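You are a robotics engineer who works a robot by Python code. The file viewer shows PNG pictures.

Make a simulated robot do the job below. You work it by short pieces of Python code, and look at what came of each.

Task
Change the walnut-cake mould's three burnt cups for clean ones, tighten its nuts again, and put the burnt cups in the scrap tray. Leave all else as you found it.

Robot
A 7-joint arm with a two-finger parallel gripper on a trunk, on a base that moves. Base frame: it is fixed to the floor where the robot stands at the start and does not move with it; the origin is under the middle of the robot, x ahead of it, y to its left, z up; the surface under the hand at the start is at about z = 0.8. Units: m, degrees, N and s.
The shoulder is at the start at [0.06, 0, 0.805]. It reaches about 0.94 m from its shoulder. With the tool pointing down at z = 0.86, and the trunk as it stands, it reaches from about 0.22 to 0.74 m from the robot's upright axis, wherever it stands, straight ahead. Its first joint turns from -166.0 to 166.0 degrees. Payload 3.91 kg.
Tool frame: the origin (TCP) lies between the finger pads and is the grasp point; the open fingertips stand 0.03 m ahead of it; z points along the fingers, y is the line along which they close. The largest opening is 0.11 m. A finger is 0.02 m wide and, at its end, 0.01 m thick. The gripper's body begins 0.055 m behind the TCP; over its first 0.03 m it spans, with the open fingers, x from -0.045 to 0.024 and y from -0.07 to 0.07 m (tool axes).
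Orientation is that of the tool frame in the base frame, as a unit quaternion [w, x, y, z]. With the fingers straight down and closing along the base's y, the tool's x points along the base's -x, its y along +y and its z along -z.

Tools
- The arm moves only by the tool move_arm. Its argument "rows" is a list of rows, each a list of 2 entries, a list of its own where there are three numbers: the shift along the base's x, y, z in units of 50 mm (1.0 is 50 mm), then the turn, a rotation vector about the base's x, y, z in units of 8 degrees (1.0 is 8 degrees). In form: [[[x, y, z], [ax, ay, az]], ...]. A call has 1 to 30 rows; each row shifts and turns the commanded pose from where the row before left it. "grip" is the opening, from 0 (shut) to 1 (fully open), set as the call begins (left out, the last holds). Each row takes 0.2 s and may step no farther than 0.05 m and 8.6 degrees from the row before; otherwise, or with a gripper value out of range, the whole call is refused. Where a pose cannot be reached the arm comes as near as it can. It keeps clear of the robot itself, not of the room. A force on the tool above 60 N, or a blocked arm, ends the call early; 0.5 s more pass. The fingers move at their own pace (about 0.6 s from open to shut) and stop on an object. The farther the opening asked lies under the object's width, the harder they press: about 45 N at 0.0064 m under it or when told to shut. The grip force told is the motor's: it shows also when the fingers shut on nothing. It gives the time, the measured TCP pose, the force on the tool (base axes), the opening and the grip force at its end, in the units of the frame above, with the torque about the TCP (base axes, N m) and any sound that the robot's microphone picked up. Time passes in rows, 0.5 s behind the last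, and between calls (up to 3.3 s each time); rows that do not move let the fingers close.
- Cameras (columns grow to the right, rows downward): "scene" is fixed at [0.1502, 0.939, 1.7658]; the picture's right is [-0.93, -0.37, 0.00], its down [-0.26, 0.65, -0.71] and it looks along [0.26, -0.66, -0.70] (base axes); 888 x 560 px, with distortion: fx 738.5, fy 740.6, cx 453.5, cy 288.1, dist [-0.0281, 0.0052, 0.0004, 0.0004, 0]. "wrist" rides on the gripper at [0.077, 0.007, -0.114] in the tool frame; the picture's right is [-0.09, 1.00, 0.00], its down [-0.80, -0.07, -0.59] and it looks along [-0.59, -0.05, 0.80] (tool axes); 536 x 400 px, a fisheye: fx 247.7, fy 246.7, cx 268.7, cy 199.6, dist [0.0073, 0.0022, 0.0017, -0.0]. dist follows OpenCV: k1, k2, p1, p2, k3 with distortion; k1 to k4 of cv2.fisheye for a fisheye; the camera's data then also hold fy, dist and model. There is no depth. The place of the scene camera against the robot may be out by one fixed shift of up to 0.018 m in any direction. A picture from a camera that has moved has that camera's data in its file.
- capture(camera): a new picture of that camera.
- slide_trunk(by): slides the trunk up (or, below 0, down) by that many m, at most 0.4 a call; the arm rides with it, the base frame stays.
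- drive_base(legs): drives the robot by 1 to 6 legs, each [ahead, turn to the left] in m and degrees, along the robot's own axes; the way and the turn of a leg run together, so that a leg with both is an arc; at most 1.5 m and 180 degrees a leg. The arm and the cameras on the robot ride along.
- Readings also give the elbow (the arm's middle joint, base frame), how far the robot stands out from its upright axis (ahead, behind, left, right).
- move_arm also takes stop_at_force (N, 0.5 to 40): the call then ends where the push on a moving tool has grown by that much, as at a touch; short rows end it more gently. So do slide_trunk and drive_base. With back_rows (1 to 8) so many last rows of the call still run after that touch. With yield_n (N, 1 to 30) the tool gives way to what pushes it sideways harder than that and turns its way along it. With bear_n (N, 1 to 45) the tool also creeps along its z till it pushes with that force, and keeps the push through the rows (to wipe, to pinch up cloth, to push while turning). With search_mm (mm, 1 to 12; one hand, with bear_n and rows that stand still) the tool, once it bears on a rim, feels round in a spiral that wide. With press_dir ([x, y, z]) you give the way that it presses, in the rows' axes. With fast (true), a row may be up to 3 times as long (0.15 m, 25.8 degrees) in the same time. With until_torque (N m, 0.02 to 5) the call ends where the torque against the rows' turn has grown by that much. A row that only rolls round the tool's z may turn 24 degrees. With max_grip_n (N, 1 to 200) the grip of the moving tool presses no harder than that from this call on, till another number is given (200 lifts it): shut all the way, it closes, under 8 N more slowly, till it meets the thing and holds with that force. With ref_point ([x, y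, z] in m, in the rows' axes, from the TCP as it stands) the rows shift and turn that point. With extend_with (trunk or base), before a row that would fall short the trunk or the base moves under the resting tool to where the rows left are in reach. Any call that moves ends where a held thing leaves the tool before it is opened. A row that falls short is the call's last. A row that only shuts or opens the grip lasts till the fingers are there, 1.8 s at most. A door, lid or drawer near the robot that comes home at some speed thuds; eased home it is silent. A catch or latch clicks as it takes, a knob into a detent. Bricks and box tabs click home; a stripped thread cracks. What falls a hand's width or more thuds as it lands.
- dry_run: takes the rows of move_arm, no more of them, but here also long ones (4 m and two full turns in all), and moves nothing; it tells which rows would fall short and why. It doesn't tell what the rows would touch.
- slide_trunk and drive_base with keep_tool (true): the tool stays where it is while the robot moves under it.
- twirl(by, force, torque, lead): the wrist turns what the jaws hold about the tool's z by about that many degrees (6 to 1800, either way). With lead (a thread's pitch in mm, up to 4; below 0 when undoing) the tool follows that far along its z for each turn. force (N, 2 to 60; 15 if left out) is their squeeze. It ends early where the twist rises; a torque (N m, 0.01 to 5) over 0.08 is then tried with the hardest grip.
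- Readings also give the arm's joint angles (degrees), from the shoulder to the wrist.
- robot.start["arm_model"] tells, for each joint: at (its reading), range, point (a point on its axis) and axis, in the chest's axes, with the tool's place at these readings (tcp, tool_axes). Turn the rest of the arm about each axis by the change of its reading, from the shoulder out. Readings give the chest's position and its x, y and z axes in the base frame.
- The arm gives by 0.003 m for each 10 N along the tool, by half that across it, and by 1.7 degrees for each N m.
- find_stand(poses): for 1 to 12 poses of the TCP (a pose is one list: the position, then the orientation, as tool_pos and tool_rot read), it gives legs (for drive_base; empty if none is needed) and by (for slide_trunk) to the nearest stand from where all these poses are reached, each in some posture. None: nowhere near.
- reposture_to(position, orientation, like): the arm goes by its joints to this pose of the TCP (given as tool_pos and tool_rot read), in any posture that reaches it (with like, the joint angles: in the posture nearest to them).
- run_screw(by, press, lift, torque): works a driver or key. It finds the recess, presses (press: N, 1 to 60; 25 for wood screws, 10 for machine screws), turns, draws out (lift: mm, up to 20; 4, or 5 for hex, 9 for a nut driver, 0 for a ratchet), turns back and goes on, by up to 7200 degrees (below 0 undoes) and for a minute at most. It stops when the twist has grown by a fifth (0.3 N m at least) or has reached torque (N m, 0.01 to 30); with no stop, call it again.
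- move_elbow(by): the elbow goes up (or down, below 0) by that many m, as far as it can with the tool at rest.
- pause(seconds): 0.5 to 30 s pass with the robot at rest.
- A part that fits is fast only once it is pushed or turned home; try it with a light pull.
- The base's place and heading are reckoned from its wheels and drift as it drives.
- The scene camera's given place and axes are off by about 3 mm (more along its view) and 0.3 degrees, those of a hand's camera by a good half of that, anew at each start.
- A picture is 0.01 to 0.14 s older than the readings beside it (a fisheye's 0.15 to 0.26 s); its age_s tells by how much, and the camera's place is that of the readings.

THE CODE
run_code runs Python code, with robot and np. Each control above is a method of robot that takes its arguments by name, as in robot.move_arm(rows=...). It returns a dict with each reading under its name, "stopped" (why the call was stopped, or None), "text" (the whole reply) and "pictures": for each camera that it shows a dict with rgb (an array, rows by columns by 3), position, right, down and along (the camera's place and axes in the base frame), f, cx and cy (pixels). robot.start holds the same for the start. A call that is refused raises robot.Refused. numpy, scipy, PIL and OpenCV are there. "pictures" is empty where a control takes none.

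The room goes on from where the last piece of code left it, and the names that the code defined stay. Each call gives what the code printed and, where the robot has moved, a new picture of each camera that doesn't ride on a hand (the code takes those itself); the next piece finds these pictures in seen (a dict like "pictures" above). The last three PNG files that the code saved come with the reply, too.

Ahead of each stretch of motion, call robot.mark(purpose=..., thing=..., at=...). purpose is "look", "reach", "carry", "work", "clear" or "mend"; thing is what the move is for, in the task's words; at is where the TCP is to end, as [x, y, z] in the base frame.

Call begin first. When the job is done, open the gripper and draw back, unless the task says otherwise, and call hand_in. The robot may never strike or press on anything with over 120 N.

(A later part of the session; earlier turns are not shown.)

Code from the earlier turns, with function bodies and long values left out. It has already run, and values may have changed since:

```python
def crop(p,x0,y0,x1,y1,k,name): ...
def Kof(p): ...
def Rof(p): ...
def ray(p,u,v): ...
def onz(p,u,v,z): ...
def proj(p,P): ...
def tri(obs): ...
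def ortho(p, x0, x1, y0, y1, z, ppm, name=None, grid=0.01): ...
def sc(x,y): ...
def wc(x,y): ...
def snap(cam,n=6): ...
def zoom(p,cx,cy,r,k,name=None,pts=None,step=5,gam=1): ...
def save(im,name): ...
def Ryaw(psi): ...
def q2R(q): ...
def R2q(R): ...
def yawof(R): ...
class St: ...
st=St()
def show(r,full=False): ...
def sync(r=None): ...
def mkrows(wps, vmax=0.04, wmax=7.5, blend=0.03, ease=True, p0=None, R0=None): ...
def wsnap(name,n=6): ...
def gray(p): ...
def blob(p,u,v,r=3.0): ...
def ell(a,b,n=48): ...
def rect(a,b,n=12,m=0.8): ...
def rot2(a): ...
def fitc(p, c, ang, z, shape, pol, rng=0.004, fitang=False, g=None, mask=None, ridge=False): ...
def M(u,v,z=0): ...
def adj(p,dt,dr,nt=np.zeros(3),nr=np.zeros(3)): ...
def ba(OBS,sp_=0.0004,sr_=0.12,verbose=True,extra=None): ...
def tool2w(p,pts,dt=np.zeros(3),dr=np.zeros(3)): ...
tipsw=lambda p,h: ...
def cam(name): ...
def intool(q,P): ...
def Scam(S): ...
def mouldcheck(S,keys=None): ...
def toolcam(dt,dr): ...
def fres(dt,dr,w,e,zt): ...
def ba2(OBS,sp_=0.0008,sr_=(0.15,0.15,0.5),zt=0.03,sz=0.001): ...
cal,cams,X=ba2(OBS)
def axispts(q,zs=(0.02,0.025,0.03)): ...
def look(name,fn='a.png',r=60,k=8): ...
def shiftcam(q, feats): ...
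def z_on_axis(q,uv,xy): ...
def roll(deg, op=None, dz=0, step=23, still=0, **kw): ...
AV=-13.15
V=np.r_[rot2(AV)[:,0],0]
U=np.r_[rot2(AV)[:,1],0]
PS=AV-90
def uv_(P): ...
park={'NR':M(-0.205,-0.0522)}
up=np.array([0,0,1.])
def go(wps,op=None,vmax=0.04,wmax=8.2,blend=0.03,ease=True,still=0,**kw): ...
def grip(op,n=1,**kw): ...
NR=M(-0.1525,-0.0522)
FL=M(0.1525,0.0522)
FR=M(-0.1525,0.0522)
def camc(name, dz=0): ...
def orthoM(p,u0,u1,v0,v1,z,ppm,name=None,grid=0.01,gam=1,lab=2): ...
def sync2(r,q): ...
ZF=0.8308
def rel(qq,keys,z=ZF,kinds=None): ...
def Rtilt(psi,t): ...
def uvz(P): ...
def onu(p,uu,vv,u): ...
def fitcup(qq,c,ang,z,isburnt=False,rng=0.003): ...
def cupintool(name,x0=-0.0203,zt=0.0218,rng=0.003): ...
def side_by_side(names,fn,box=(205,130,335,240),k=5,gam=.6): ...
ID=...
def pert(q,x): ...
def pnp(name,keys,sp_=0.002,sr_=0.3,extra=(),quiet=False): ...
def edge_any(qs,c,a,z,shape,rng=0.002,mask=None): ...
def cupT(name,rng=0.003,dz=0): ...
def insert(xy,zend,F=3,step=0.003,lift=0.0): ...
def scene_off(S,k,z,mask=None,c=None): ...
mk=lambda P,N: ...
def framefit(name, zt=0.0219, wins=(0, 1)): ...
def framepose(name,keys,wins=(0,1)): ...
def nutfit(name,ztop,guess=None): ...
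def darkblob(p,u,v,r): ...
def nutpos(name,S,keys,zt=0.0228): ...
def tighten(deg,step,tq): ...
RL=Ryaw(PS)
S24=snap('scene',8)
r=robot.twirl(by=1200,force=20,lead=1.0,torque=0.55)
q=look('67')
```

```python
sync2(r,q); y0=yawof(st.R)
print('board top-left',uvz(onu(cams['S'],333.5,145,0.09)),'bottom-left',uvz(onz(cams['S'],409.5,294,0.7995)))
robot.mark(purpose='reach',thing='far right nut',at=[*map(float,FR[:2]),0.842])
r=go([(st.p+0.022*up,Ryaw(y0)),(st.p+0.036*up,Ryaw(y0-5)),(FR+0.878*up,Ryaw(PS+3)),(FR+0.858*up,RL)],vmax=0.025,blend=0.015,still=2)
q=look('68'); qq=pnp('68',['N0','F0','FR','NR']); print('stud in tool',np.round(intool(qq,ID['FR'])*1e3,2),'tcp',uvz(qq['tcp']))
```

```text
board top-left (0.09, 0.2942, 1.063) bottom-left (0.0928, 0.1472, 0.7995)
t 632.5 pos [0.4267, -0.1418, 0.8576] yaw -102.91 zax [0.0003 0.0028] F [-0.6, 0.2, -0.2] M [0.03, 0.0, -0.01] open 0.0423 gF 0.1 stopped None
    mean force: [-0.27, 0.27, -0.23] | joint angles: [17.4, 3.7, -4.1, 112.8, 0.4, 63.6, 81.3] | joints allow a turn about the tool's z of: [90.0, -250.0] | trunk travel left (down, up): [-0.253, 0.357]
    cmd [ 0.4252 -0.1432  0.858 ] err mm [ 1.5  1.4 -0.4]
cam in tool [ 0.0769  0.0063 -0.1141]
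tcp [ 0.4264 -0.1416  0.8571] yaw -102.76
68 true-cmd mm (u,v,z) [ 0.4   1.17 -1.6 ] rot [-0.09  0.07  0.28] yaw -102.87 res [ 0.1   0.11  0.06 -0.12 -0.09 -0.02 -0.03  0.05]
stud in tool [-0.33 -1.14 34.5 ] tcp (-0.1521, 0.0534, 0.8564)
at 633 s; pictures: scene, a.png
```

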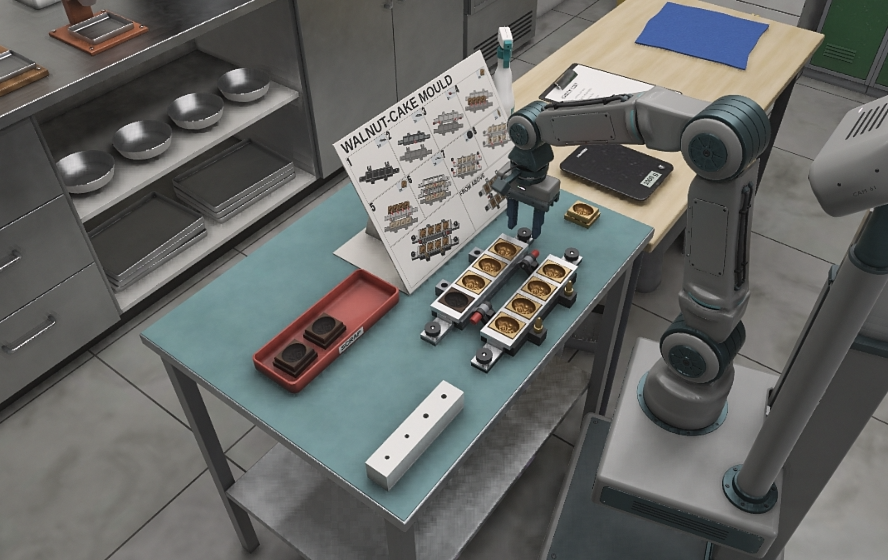

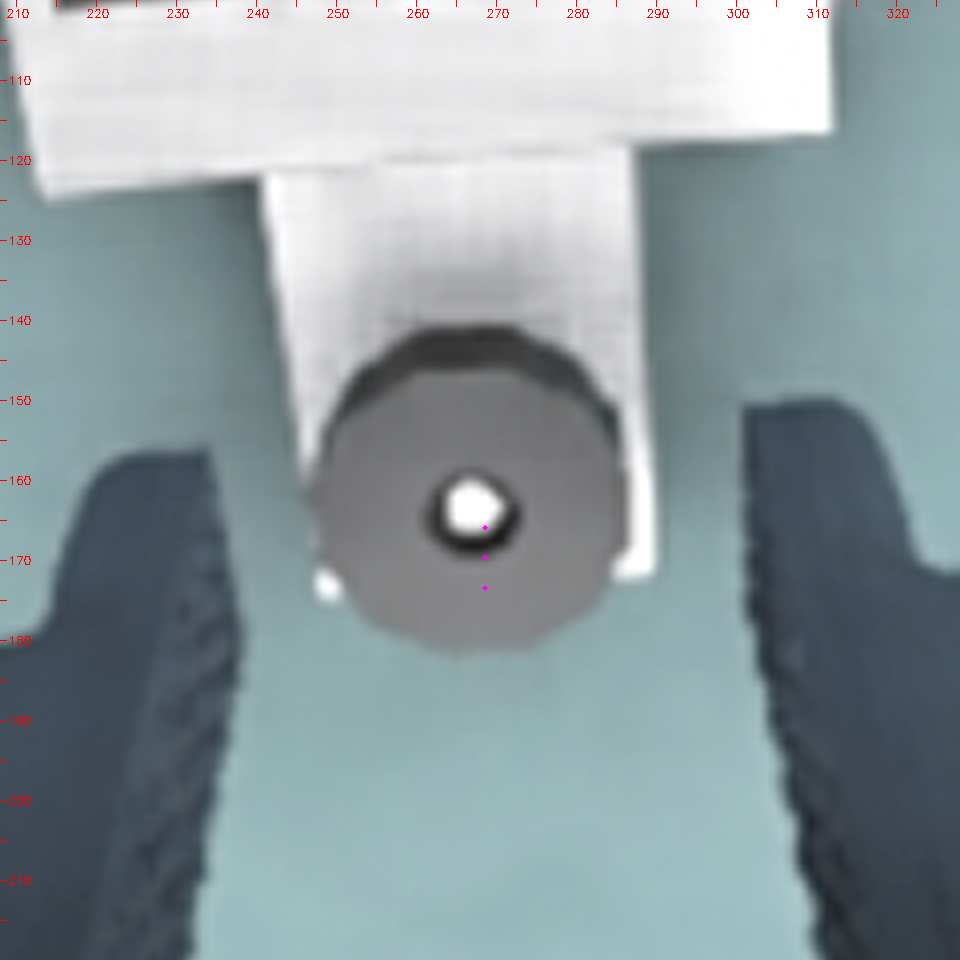

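```python
r=go([(st.p-0.0004*U-0.0011*V-0.014*up,None)],vmax=0.008,op=0.036,still=1)
r=grip(0.0,n=2)
robot.mark(purpose='work',thing='far right nut',at=[*map(float,FR[:2]),0.853])
r=roll(3,step=1,still=3)
q=look('69')
```

```text
t 633.6 pos [0.4246, -0.1431, 0.844] yaw -102.91 zax [0.0003 0.0028] F [-0.3, 0.1, -0.4] M [0.03, -0.01, -0.01] open 0.0361 gF 0.0 stopped None
    joint angles: [17.5, 4.3, -4.2, 114.4, 0.5, 61.4, 81.0] | joints allow a turn about the tool's z of: [90.0, -250.0] | trunk travel left (down, up): [-0.253, 0.357]
    cmd [ 0.424  -0.1433  0.844 ] err mm [0.6 0.2 0. ]
t 634.4 pos [0.4248, -0.1433, 0.8441] yaw -102.91 zax [0.0003 0.0028] F [0.9, -0.4, 0.8] M [0.0, -0.03, -0.02] open 0.0268 gF 45.0 stopped None
    mean force: [0.62, -0.25, 0.71] | joint angles: [17.5, 4.3, -4.2, 114.4, 0.5, 61.4, 81.0] | joints allow a turn about the tool's z of: [90.0, -250.0] | trunk travel left (down, up): [-0.253, 0.357]
t 635.7 pos [0.4248, -0.1433, 0.8441] yaw -100.23 zax [-0.0028  0.0003] F [-1.0, -1.0, 0.0] M [0.0, 0.0, -0.04] open 0.0268 gF 44.8 stopped None
    mean force: [-0.03, -0.49, 0.81] | joint angles: [17.6, 4.3, -4.1, 114.4, 0.5, 61.4, 78.3] | joints allow a turn about the tool's z of: [90.0, -250.0] | trunk travel left (down, up): [-0.253, 0.357]
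cam in tool [ 0.0769  0.0061 -0.115 ]
tcp [ 0.4247 -0.1428  0.8444] yaw -100.14
at 636 s; pictures: scene, a.png
```

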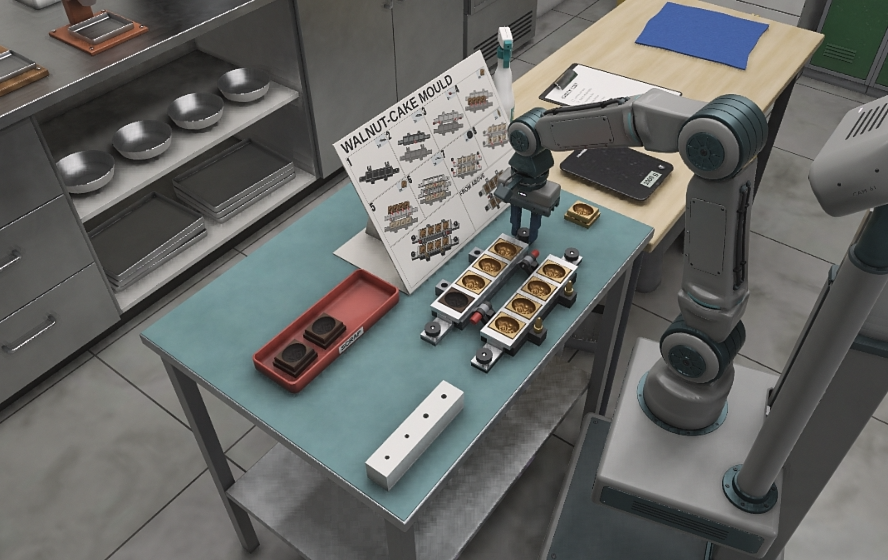

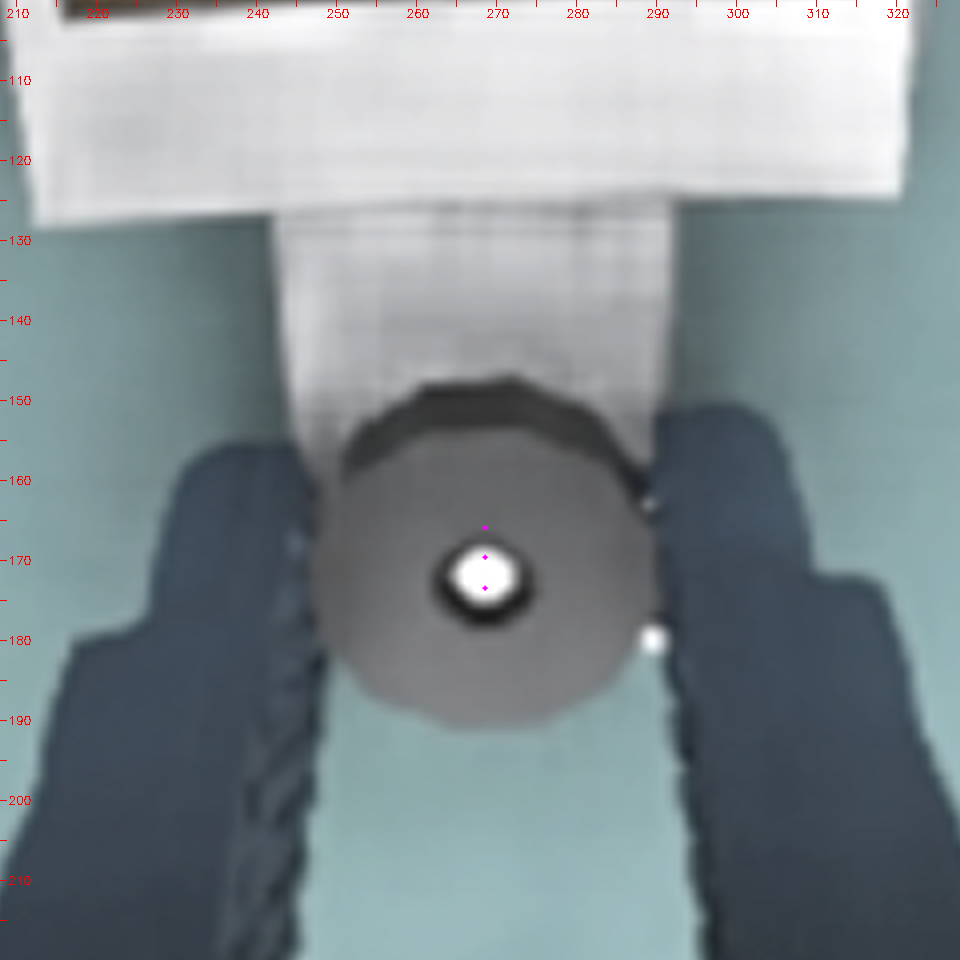

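```python
r=roll(8,step=2,still=1)
r=robot.twirl(by=-1800,force=20,lead=-1.25); show(r); sync(r)
q=look('70')
```

```text
t 636.8 pos [0.4249, -0.1433, 0.8441] yaw -92.27 zax [-0.0014  0.0014] F [2.7, 0.3, 1.0] M [-0.03, 0.04, -0.08] open 0.0268 gF 45.4 stopped None
    joint angles: [17.9, 4.3, -3.8, 114.4, 0.4, 61.4, 70.4] | joints allow a turn about the tool's z of: [100.0, -240.0] | trunk travel left (down, up): [-0.253, 0.357]
t 708.5 pos [0.4241, -0.1424, 0.8487] yaw 127.64 zax [-0.0026 -0.0099] F [-0.5, 0.1, -0.3] M [-0.01, 0.0, -0.03] open 0.0422 gF 0.1 stopped None
    mean force: [0.05, -0.13, 0.08] | joint angles: [19.4, 4.1, -1.6, 114.1, -0.6, 61.7, -148.3] | trunk travel left (down, up): [-0.253, 0.357] | fingers rolled: -1120.0 | strokes: 7
cam in tool [ 0.0774  0.0063 -0.1132]
tcp [ 0.4248 -0.1427  0.8473] yaw 127.70
at 709 s; pictures: scene, a.png
```

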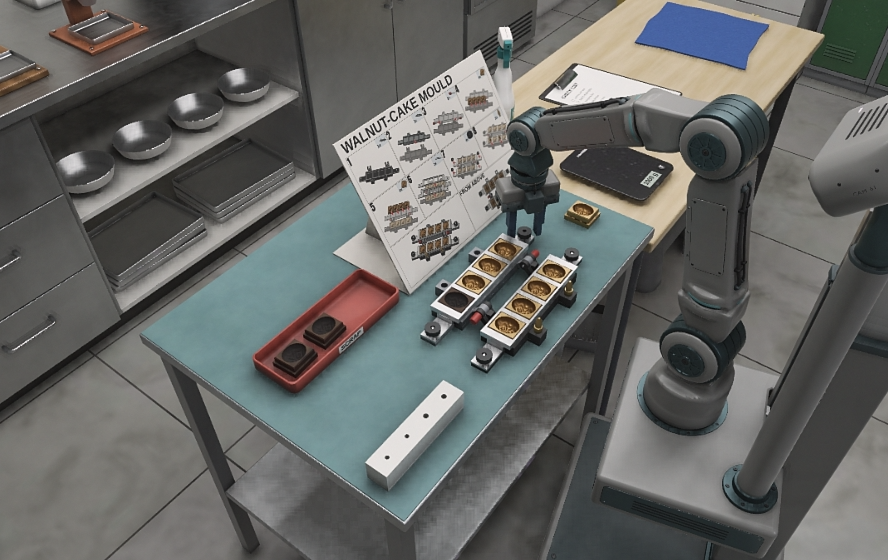

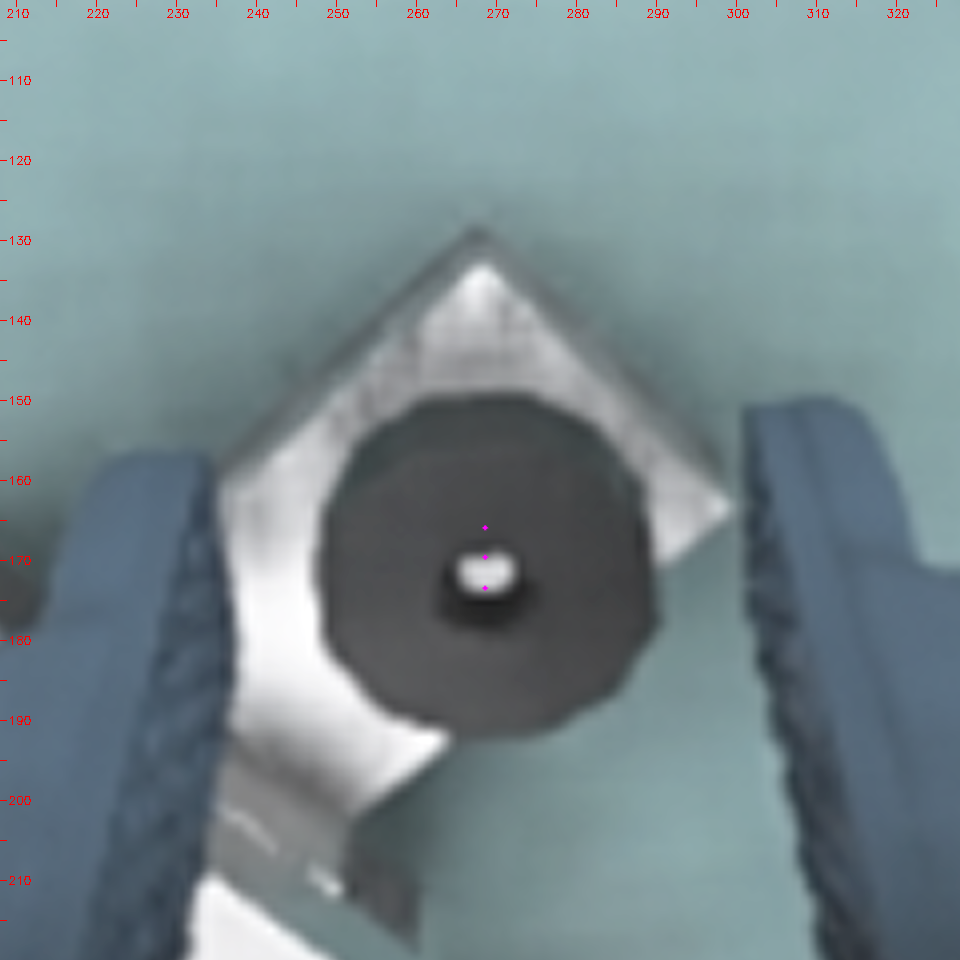

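```python
r=robot.twirl(by=-1000,force=20,lead=-1.25); show(r); sync(r)
q=look('71')
```

```text
t 776.5 pos [0.4243, -0.1414, 0.8553] yaw 127.64 zax [-0.0053 -0.0063] F [0.0, -0.3, -0.7] M [0.04, 0.03, -0.01] open 0.0254 gF 17.8 stopped it has come off its thread and is still held
    joint angles: [17.1, 3.6, -4.0, 113.3, -0.3, 63.2, -148.4] | trunk travel left (down, up): [-0.253, 0.357] | fingers rolled: -900.0 | strokes: 7 | stopped: it has come off its thread and is still held
cam in tool [ 0.0772  0.0073 -0.1141]
tcp [ 0.4244 -0.142   0.8548] yaw 127.50
at 777 s; pictures: scene, a.png
```

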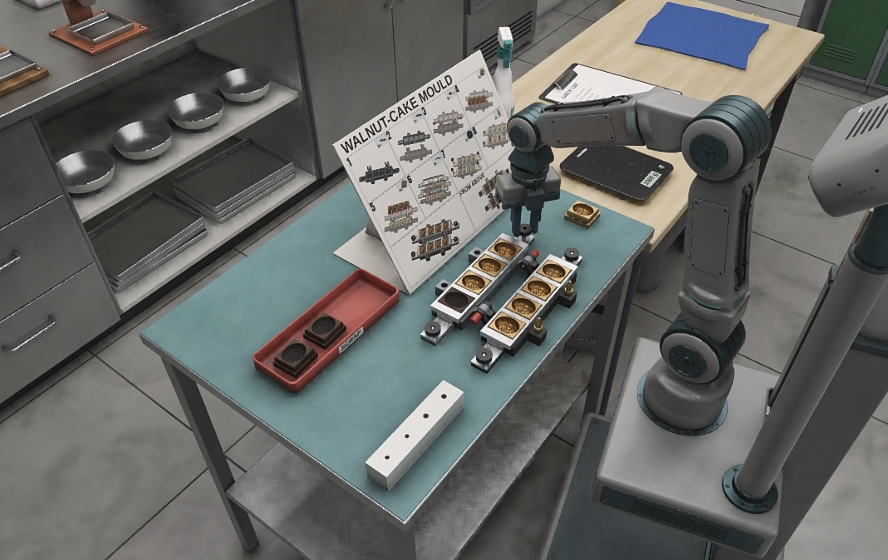

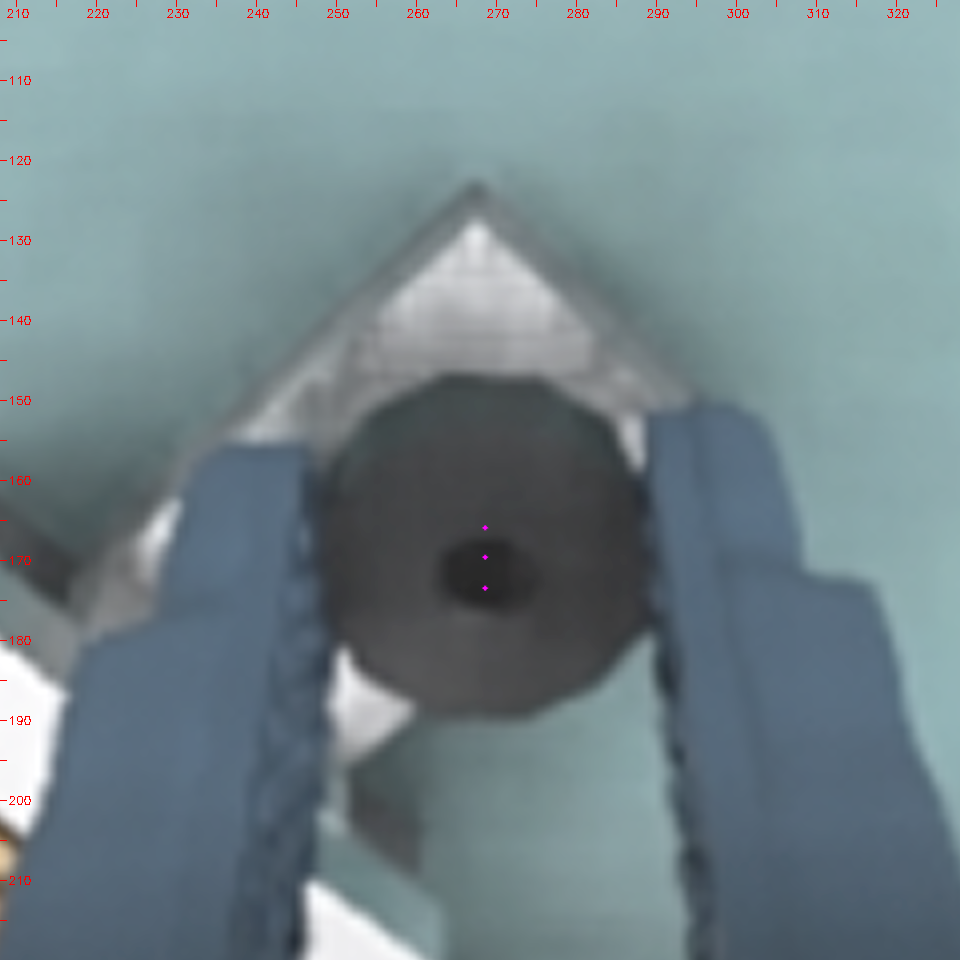

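```python
sync2(r,q); y0=yawof(st.R)
park['FR']=M(-0.205,0.0522)
robot.mark(purpose='carry',thing='far right nut',at=[*map(float,park['FR'][:2]),0.834])
r=go([(st.p+0.015*up,Ryaw(y0)),(st.p+0.018*up,Ryaw(y0-8)),(park['FR']+0.870*up,Ryaw(PS+188)),(park['FR']+0.840*up,Ryaw(PS+180))],wmax=8.3,vmax=0.012,blend=0.005)
r=go([(park['FR']+0.828*up,None)],vmax=0.002,ease=False,stop_at_force=3)
if r['stopped']:
    robot.mark(purpose='clear',thing='far right nut',at=list(map(float,st.p+0.06*up)))
    r=grip(0.040); q=look('72','b.png'); crop(q,0,0,536,400,2,'c.png')
    robot.mark(purpose='reach',thing='far left nut',at=[*map(float,FL[:2]),0.842])
    r=go([(park['FR']+0.892*up,None),(FL+0.892*up,None),(FL+0.858*up,None)],vmax=0.04,blend=0.025,still=2)
    q=look('73'); qq=pnp('73',['N3','F3','FL','NL']); print('stud in tool',np.round(intool(qq,ID['FL'])*1e3,2),'tcp',uvz(qq['tcp']))
```

```text
t 779.0 pos [0.4135, -0.1938, 0.8401] yaw 77.18 zax [-0.0019 -0.0041] F [1.2, 0.3, -1.2] M [0.01, 0.0, -0.03] open 0.025 gF 42.8 stopped None
    joint angles: [19.8, 6.3, -9.6, 112.8, 0.9, 61.1, -106.9] | joints allow a turn about the tool's z of: [280.0, -60.0] | trunk travel left (down, up): [-0.253, 0.357]
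    cmd [ 0.4132 -0.1943  0.84  ] err mm [0.3 0.5 0.1]
t 780.7 pos [0.4137, -0.1939, 0.8343] yaw 77.18 zax [-0.0031 -0.0025] F [0.9, 1.0, 1.3] M [-0.01, 0.0, -0.03] open 0.025 gF 42.9 stopped stopped in row 6: the force on the tool changed by as much as was asked; the commanded pose now lies on the row's line, as far along as the tool got
    joint angles: [19.8, 6.7, -9.5, 113.3, 1.0, 60.1, -106.9] | joints allow a turn about the tool's z of: [280.0, -60.0] | trunk travel left (down, up): [-0.253, 0.357] | stopped in row 6: the force on the tool changed by as much as was asked; the commanded pose now lies on the row's line, as far along as the tool got
    cmd [ 0.4132 -0.1943  0.8343] err mm [0.5 0.4 0. ]
t 781.0 pos [0.4137, -0.1939, 0.8342] yaw 77.18 zax [-0.0031 -0.0025] F [0.2, 0.1, 0.3] M [0.0, 0.0, -0.01] open 0.0401 gF 0.0 stopped None
    mean force: [-0.02, 0.36, 0.18] | joint angles: [19.8, 6.7, -9.5, 113.4, 1.0, 60.1, -106.9] | joints allow a turn about the tool's z of: [280.0, -60.0] | trunk travel left (down, up): [-0.253, 0.357]
cam in tool [ 0.0781  0.006  -0.1143]
tcp [ 0.4139 -0.1954  0.8339] yaw 77.30
t 784.1 pos [0.4939, 0.1541, 0.857] yaw 77.18 zax [-0.0016 -0.0012] F [0.6, 0.7, -0.3] M [-0.01, 0.0, 0.02] open 0.0401 gF 0.0 stopped None
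    mean force: [-0.19, 0.52, -0.73] | joint angles: [-9.0, 13.8, 12.6, 100.3, -3.4, 66.5, -54.5] | joints allow a turn about the tool's z of: [230.0, -120.0] | trunk travel left (down, up): [-0.253, 0.357]
    cmd [0.4946 0.1538 0.858 ] err mm [-0.7  0.3 -1. ]
cam in tool [ 0.0774  0.0065 -0.1145]
tcp [0.4938 0.1532 0.8567] yaw 77.21
73 true-cmd mm (u,v,z) [ 0.11  0.84 -0.98] rot [0.08 0.   0.34] yaw 77.19 res [ 0.02 -0.16 -0.1   0.01  0.27 -0.03 -0.16  0.19]
stud in tool [ 0.15  0.82 35.12] tcp (0.1526, 0.053, 0.857)
at 784 s; pictures: scene, b.png, c.png, a.png
```

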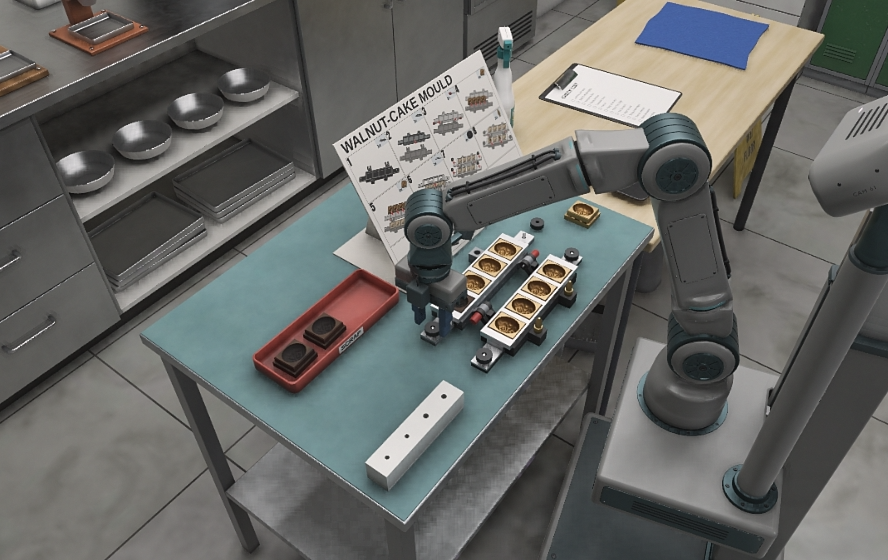

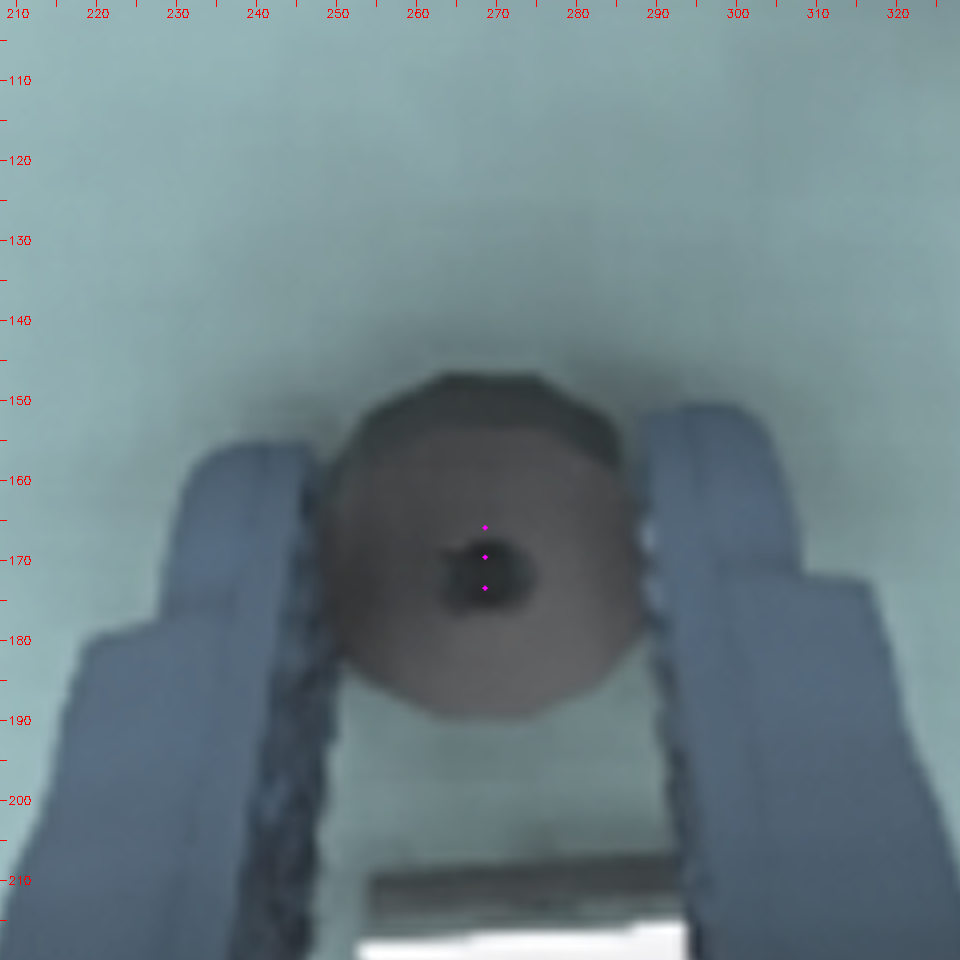

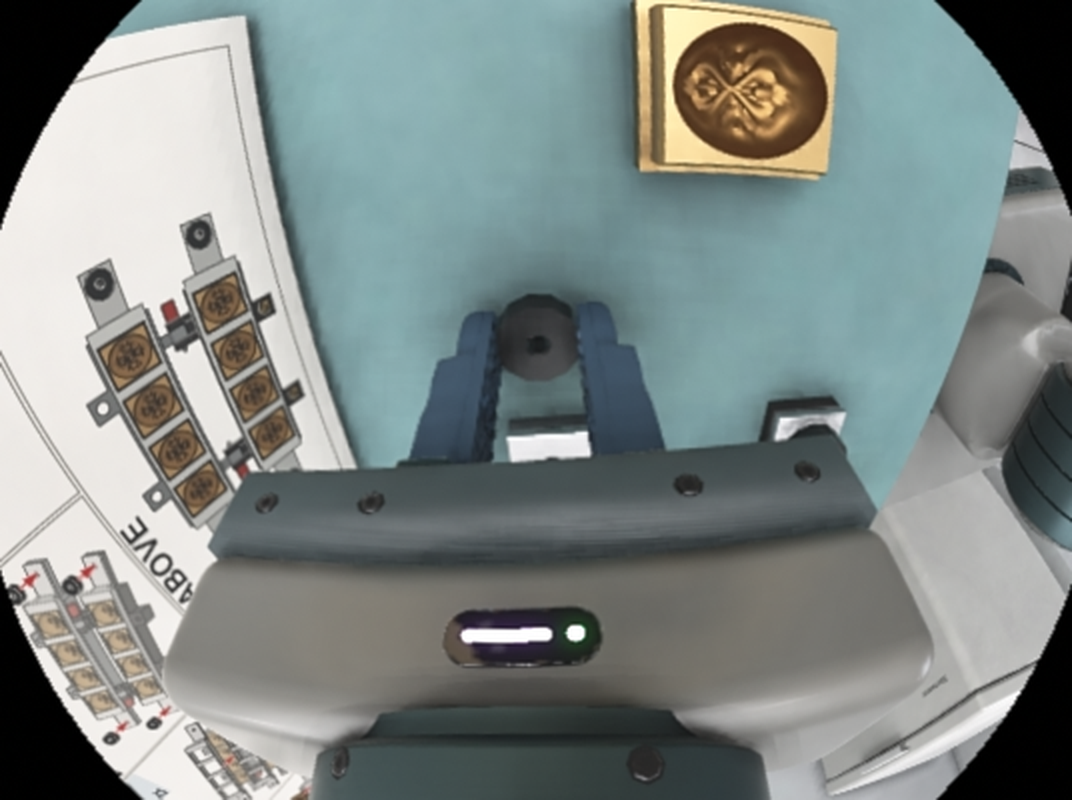

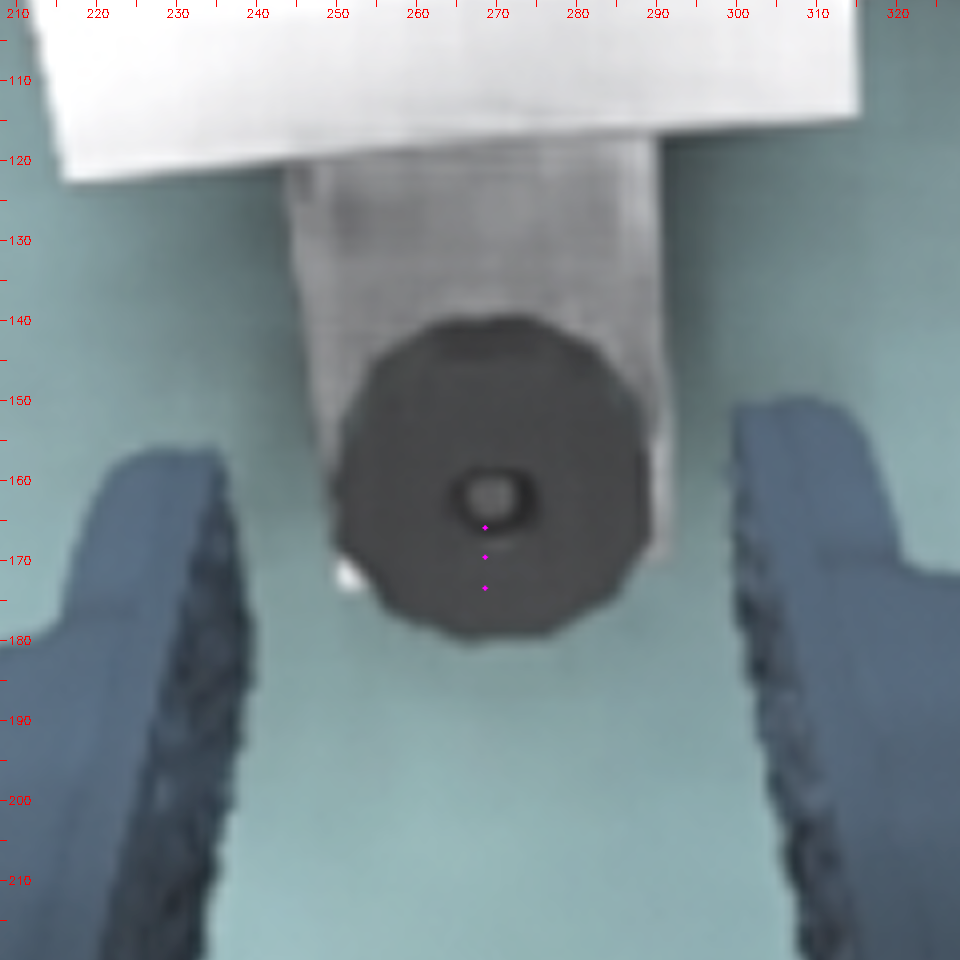

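```python
r=go([(st.p-0.0001*U-0.0008*V-0.0145*up,Ryaw(76.55))],vmax=0.008,op=0.036)
robot.mark(purpose='work',thing='far left nut',at=[*map(float,FL[:2]),0.853])
r=robot.twirl(by=-1800,force=20,lead=-1.25); show(r); sync(r)
q=look('74')
```

```text
t 785.3 pos [0.4944, 0.1545, 0.8419] yaw 76.60 zax [-0.0031 -0.0025] F [0.2, 0.0, 0.8] M [-0.02, 0.0, -0.01] open 0.0361 gF 0.1 stopped None
    joint angles: [-9.1, 14.6, 12.5, 101.6, -3.6, 64.4, -53.8] | joints allow a turn about the tool's z of: [240.0, -170.0] | trunk travel left (down, up): [-0.253, 0.357]
    cmd [0.4938 0.1539 0.8435] err mm [ 0.6  0.6 -1.6]
t 856.9 pos [0.4938, 0.1545, 0.8453] yaw -132.20 zax [-0.0006 -0.0134] F [0.2, -0.5, 0.4] M [-0.01, 0.02, -0.01] open 0.0422 gF 0.0 stopped None
    mean force: [-0.04, -0.15, -0.03] | joint angles: [36.9, 38.0, 82.8, 101.6, -39.4, 77.0, -172.9] | trunk travel left (down, up): [-0.253, 0.357] | fingers rolled: -1050.0 | strokes: 7
cam in tool [ 0.0753  0.0066 -0.1153]
tcp [0.493  0.1537 0.8459] yaw -132.21
at 857 s; pictures: scene, a.png
```

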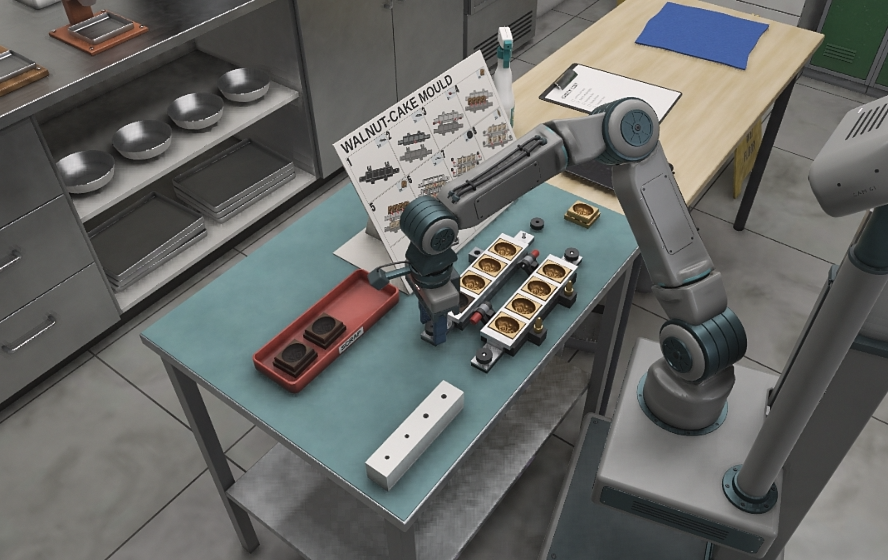

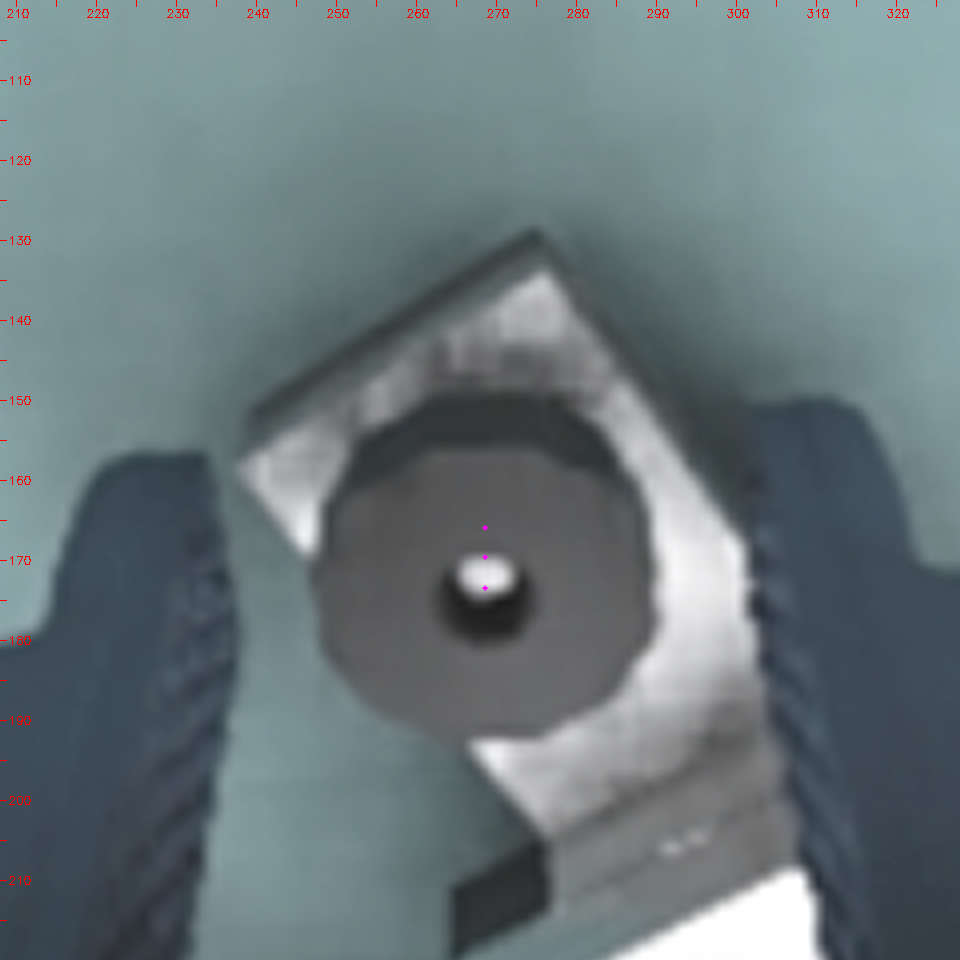

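```python
sync2(r,q)
r=roll(-320)
r=robot.twirl(by=-1000,force=20,lead=-1.25); show(r); sync(r)
q=look('75')
```

```text
t 860.4 pos [0.494, 0.154, 0.8453] yaw -92.43 zax [-0.0002 -0.0085] F [-0.2, -0.3, -0.2] M [0.01, -0.03, 0.01] open 0.0422 gF 0.0 stopped None
    joint angles: [-2.2, 14.7, 21.0, 101.6, -6.3, 65.0, 117.8] | joints allow a turn about the tool's z of: [60.0, -340.0] | trunk travel left (down, up): [-0.253, 0.357]
t 882.7 pos [0.4945, 0.155, 0.8503] yaw -142.08 zax [ 0.0033 -0.0158] F [0.0, 0.4, -0.2] M [-0.01, 0.04, 0.0] open 0.0273 gF 17.2 stopped it has come off its thread and is still held
    joint angles: [34.4, 30.9, 74.7, 100.9, -32.0, 73.3, -169.5] | trunk travel left (down, up): [-0.253, 0.357] | fingers rolled: -490.0 | strokes: 3 | stopped: it has come off its thread and is still held
cam in tool [ 0.0747  0.0065 -0.1147]
tcp [0.493  0.1537 0.8503] yaw -142.02
at 883 s; pictures: scene, a.png
```

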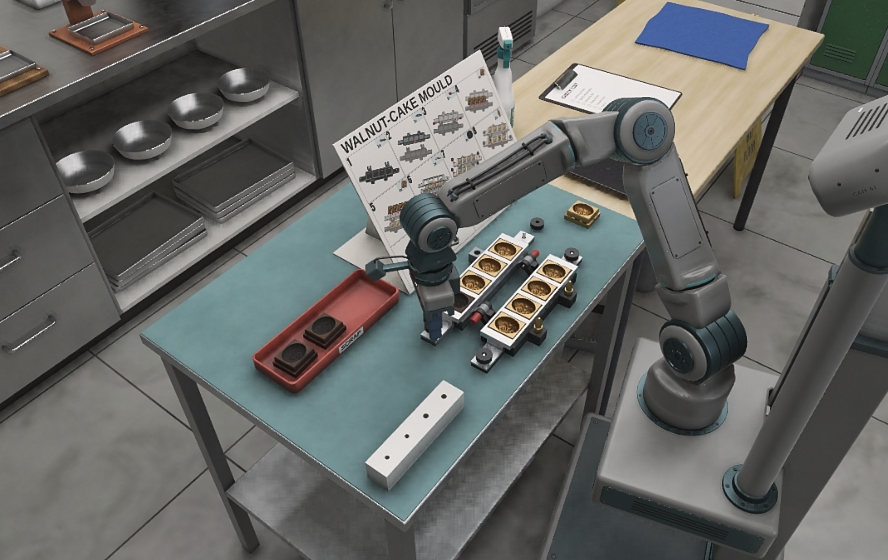

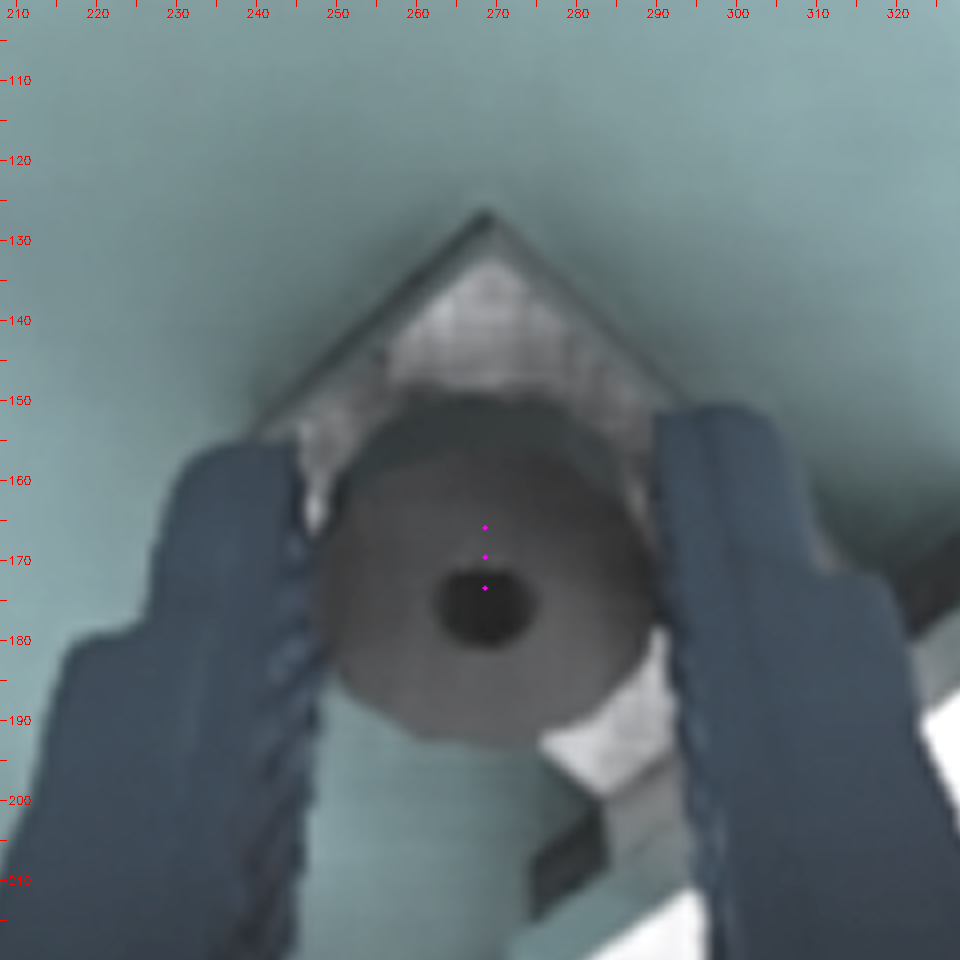

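```python
sync2(r,q); y0=yawof(st.R)%360
park['FL']=M(0.205,0.100)
robot.mark(purpose='carry',thing='far left nut',at=[*map(float,park['FL'][:2]),0.831])
r=go([(st.p+0.017*up,Ryaw(y0)),(st.p+0.021*up,Ryaw(y0-9)),(park['FL']+0.870*up,Ryaw(PS+195)),(park['FL']+0.837*up,Ryaw(PS+180))],wmax=8.3,vmax=0.012,blend=0.005)
r=go([(park['FL']+0.826*up,None)],vmax=0.002,ease=False,stop_at_force=3)
q=look('76','b.png')
FC=M(0,0.0522)
if r['stopped']:
    robot.mark(purpose='clear',thing='far left nut',at=list(map(float,st.p+0.06*up)))
    r=grip(0.040)
    robot.mark(purpose='reach',thing='far frame of the mould',at=[*map(float,FC[:2]),0.853])
    r=go([(park['FL']+0.895*up,None),(FC+0.895*up,None),(FC+0.872*up,None)],op=0.070,vmax=0.035,blend=0.025,still=2)
    q=look('77',None); crop(q,0,0,536,400,2,'a.png'); qq=pnp('77',['N0','N1','N2','F0','F1']); print('tcp',uvz(qq['tcp']))
    for k in('F0','F1','F2'):
        f=fitc(qq,ID[k],AV,ZF,rect(0.0258,0.0222),1,rng=0.0008,fitang=True); print(k,np.round(np.array(uv_(f['c']))*1e3,2),round(f['ang'],2),np.round(f['d'],2),f['n'])
```

```text
t 887.4 pos [0.553, 0.1951, 0.8394] yaw 77.25 zax [ 0.0041 -0.0019] F [0.5, 0.1, 0.1] M [0.01, -0.02, 0.02] open 0.0268 gF 43.0 stopped None
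    joint angles: [7.3, 29.3, 41.5, 87.7, -20.2, 70.6, -39.9] | joints allow a turn about the tool's z of: [230.0, -160.0] | trunk travel left (down, up): [-0.253, 0.357]
    cmd [0.5531 0.1941 0.837 ] err mm [-0.1  1.   2.4]
t 889.1 pos [0.5515, 0.1951, 0.8305] yaw 77.25 zax [ 0.0041 -0.0019] F [-0.5, -0.6, 0.8] M [-0.01, 0.01, 0.0] open 0.0268 gF 42.8 stopped stopped in row 6: the force on the tool changed by as much as was asked; the commanded pose now lies on the row's line, as far along as the tool got
    joint angles: [7.3, 29.5, 41.3, 88.5, -20.4, 69.6, -39.8] | joints allow a turn about the tool's z of: [230.0, -160.0] | trunk travel left (down, up): [-0.253, 0.357] | stopped in row 6: the force on the tool changed by as much as was asked; the commanded pose now lies on the row's line, as far along as the tool got
    cmd [0.5531 0.1941 0.8305] err mm [-1.6  1.   0. ]
cam in tool [ 0.0791  0.0051 -0.115 ]
tcp [0.5525 0.1927 0.8311] yaw 77.35
t 889.6 pos [0.5516, 0.1951, 0.8304] yaw 77.25 zax [ 0.0041 -0.0019] F [-0.4, -0.3, 0.3] M [-0.04, -0.08, 0.01] open 0.0398 gF 0.1 stopped None
    mean force: [0.32, 0.22, 0.33] | joint angles: [7.3, 29.5, 41.3, 88.5, -20.5, 69.6, -39.7] | joints allow a turn about the tool's z of: [230.0, -160.0] | trunk travel left (down, up): [-0.253, 0.357]
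t 892.4 pos [0.4589, 0.0058, 0.8737] yaw 77.25 zax [ 0.0041 -0.0019] F [0.3, -0.7, -0.4] M [-0.01, -0.03, 0.0] open 0.0696 gF 0.1 stopped None
    mean force: [0.35, -0.17, -0.27] | joint angles: [34.4, 4.7, 37.3, 109.9, -3.2, 66.2, -73.2] | joints allow a turn about the tool's z of: [240.0, -100.0] | trunk travel left (down, up): [-0.253, 0.357]
    cmd [0.4599 0.0053 0.872 ] err mm [-1.   0.5  1.7]
cam in tool [ 0.0769  0.0064 -0.1134]
tcp [0.4588 0.0059 0.8727] yaw 77.34
77 true-cmd mm (u,v,z) [-0.88  0.79 -0.21] rot [ 0.13 -0.31  0.41] yaw 77.26 res [-0.12 -0.39  0.    0.06 -0.13  0.11  0.14 -0.07  0.07  0.21]
tcp (-0.0009, 0.053, 0.8718)
F0 [-81.4  52.3] -12.9 [-0.1  -0.02] 48
F1 [-27.5  52.3] -12.9 [0.03 0.01] 48
F2 [26.6 52.2] -13.09 [0.02 0.02] 48
at 892 s; pictures: scene, b.png, a.png
```

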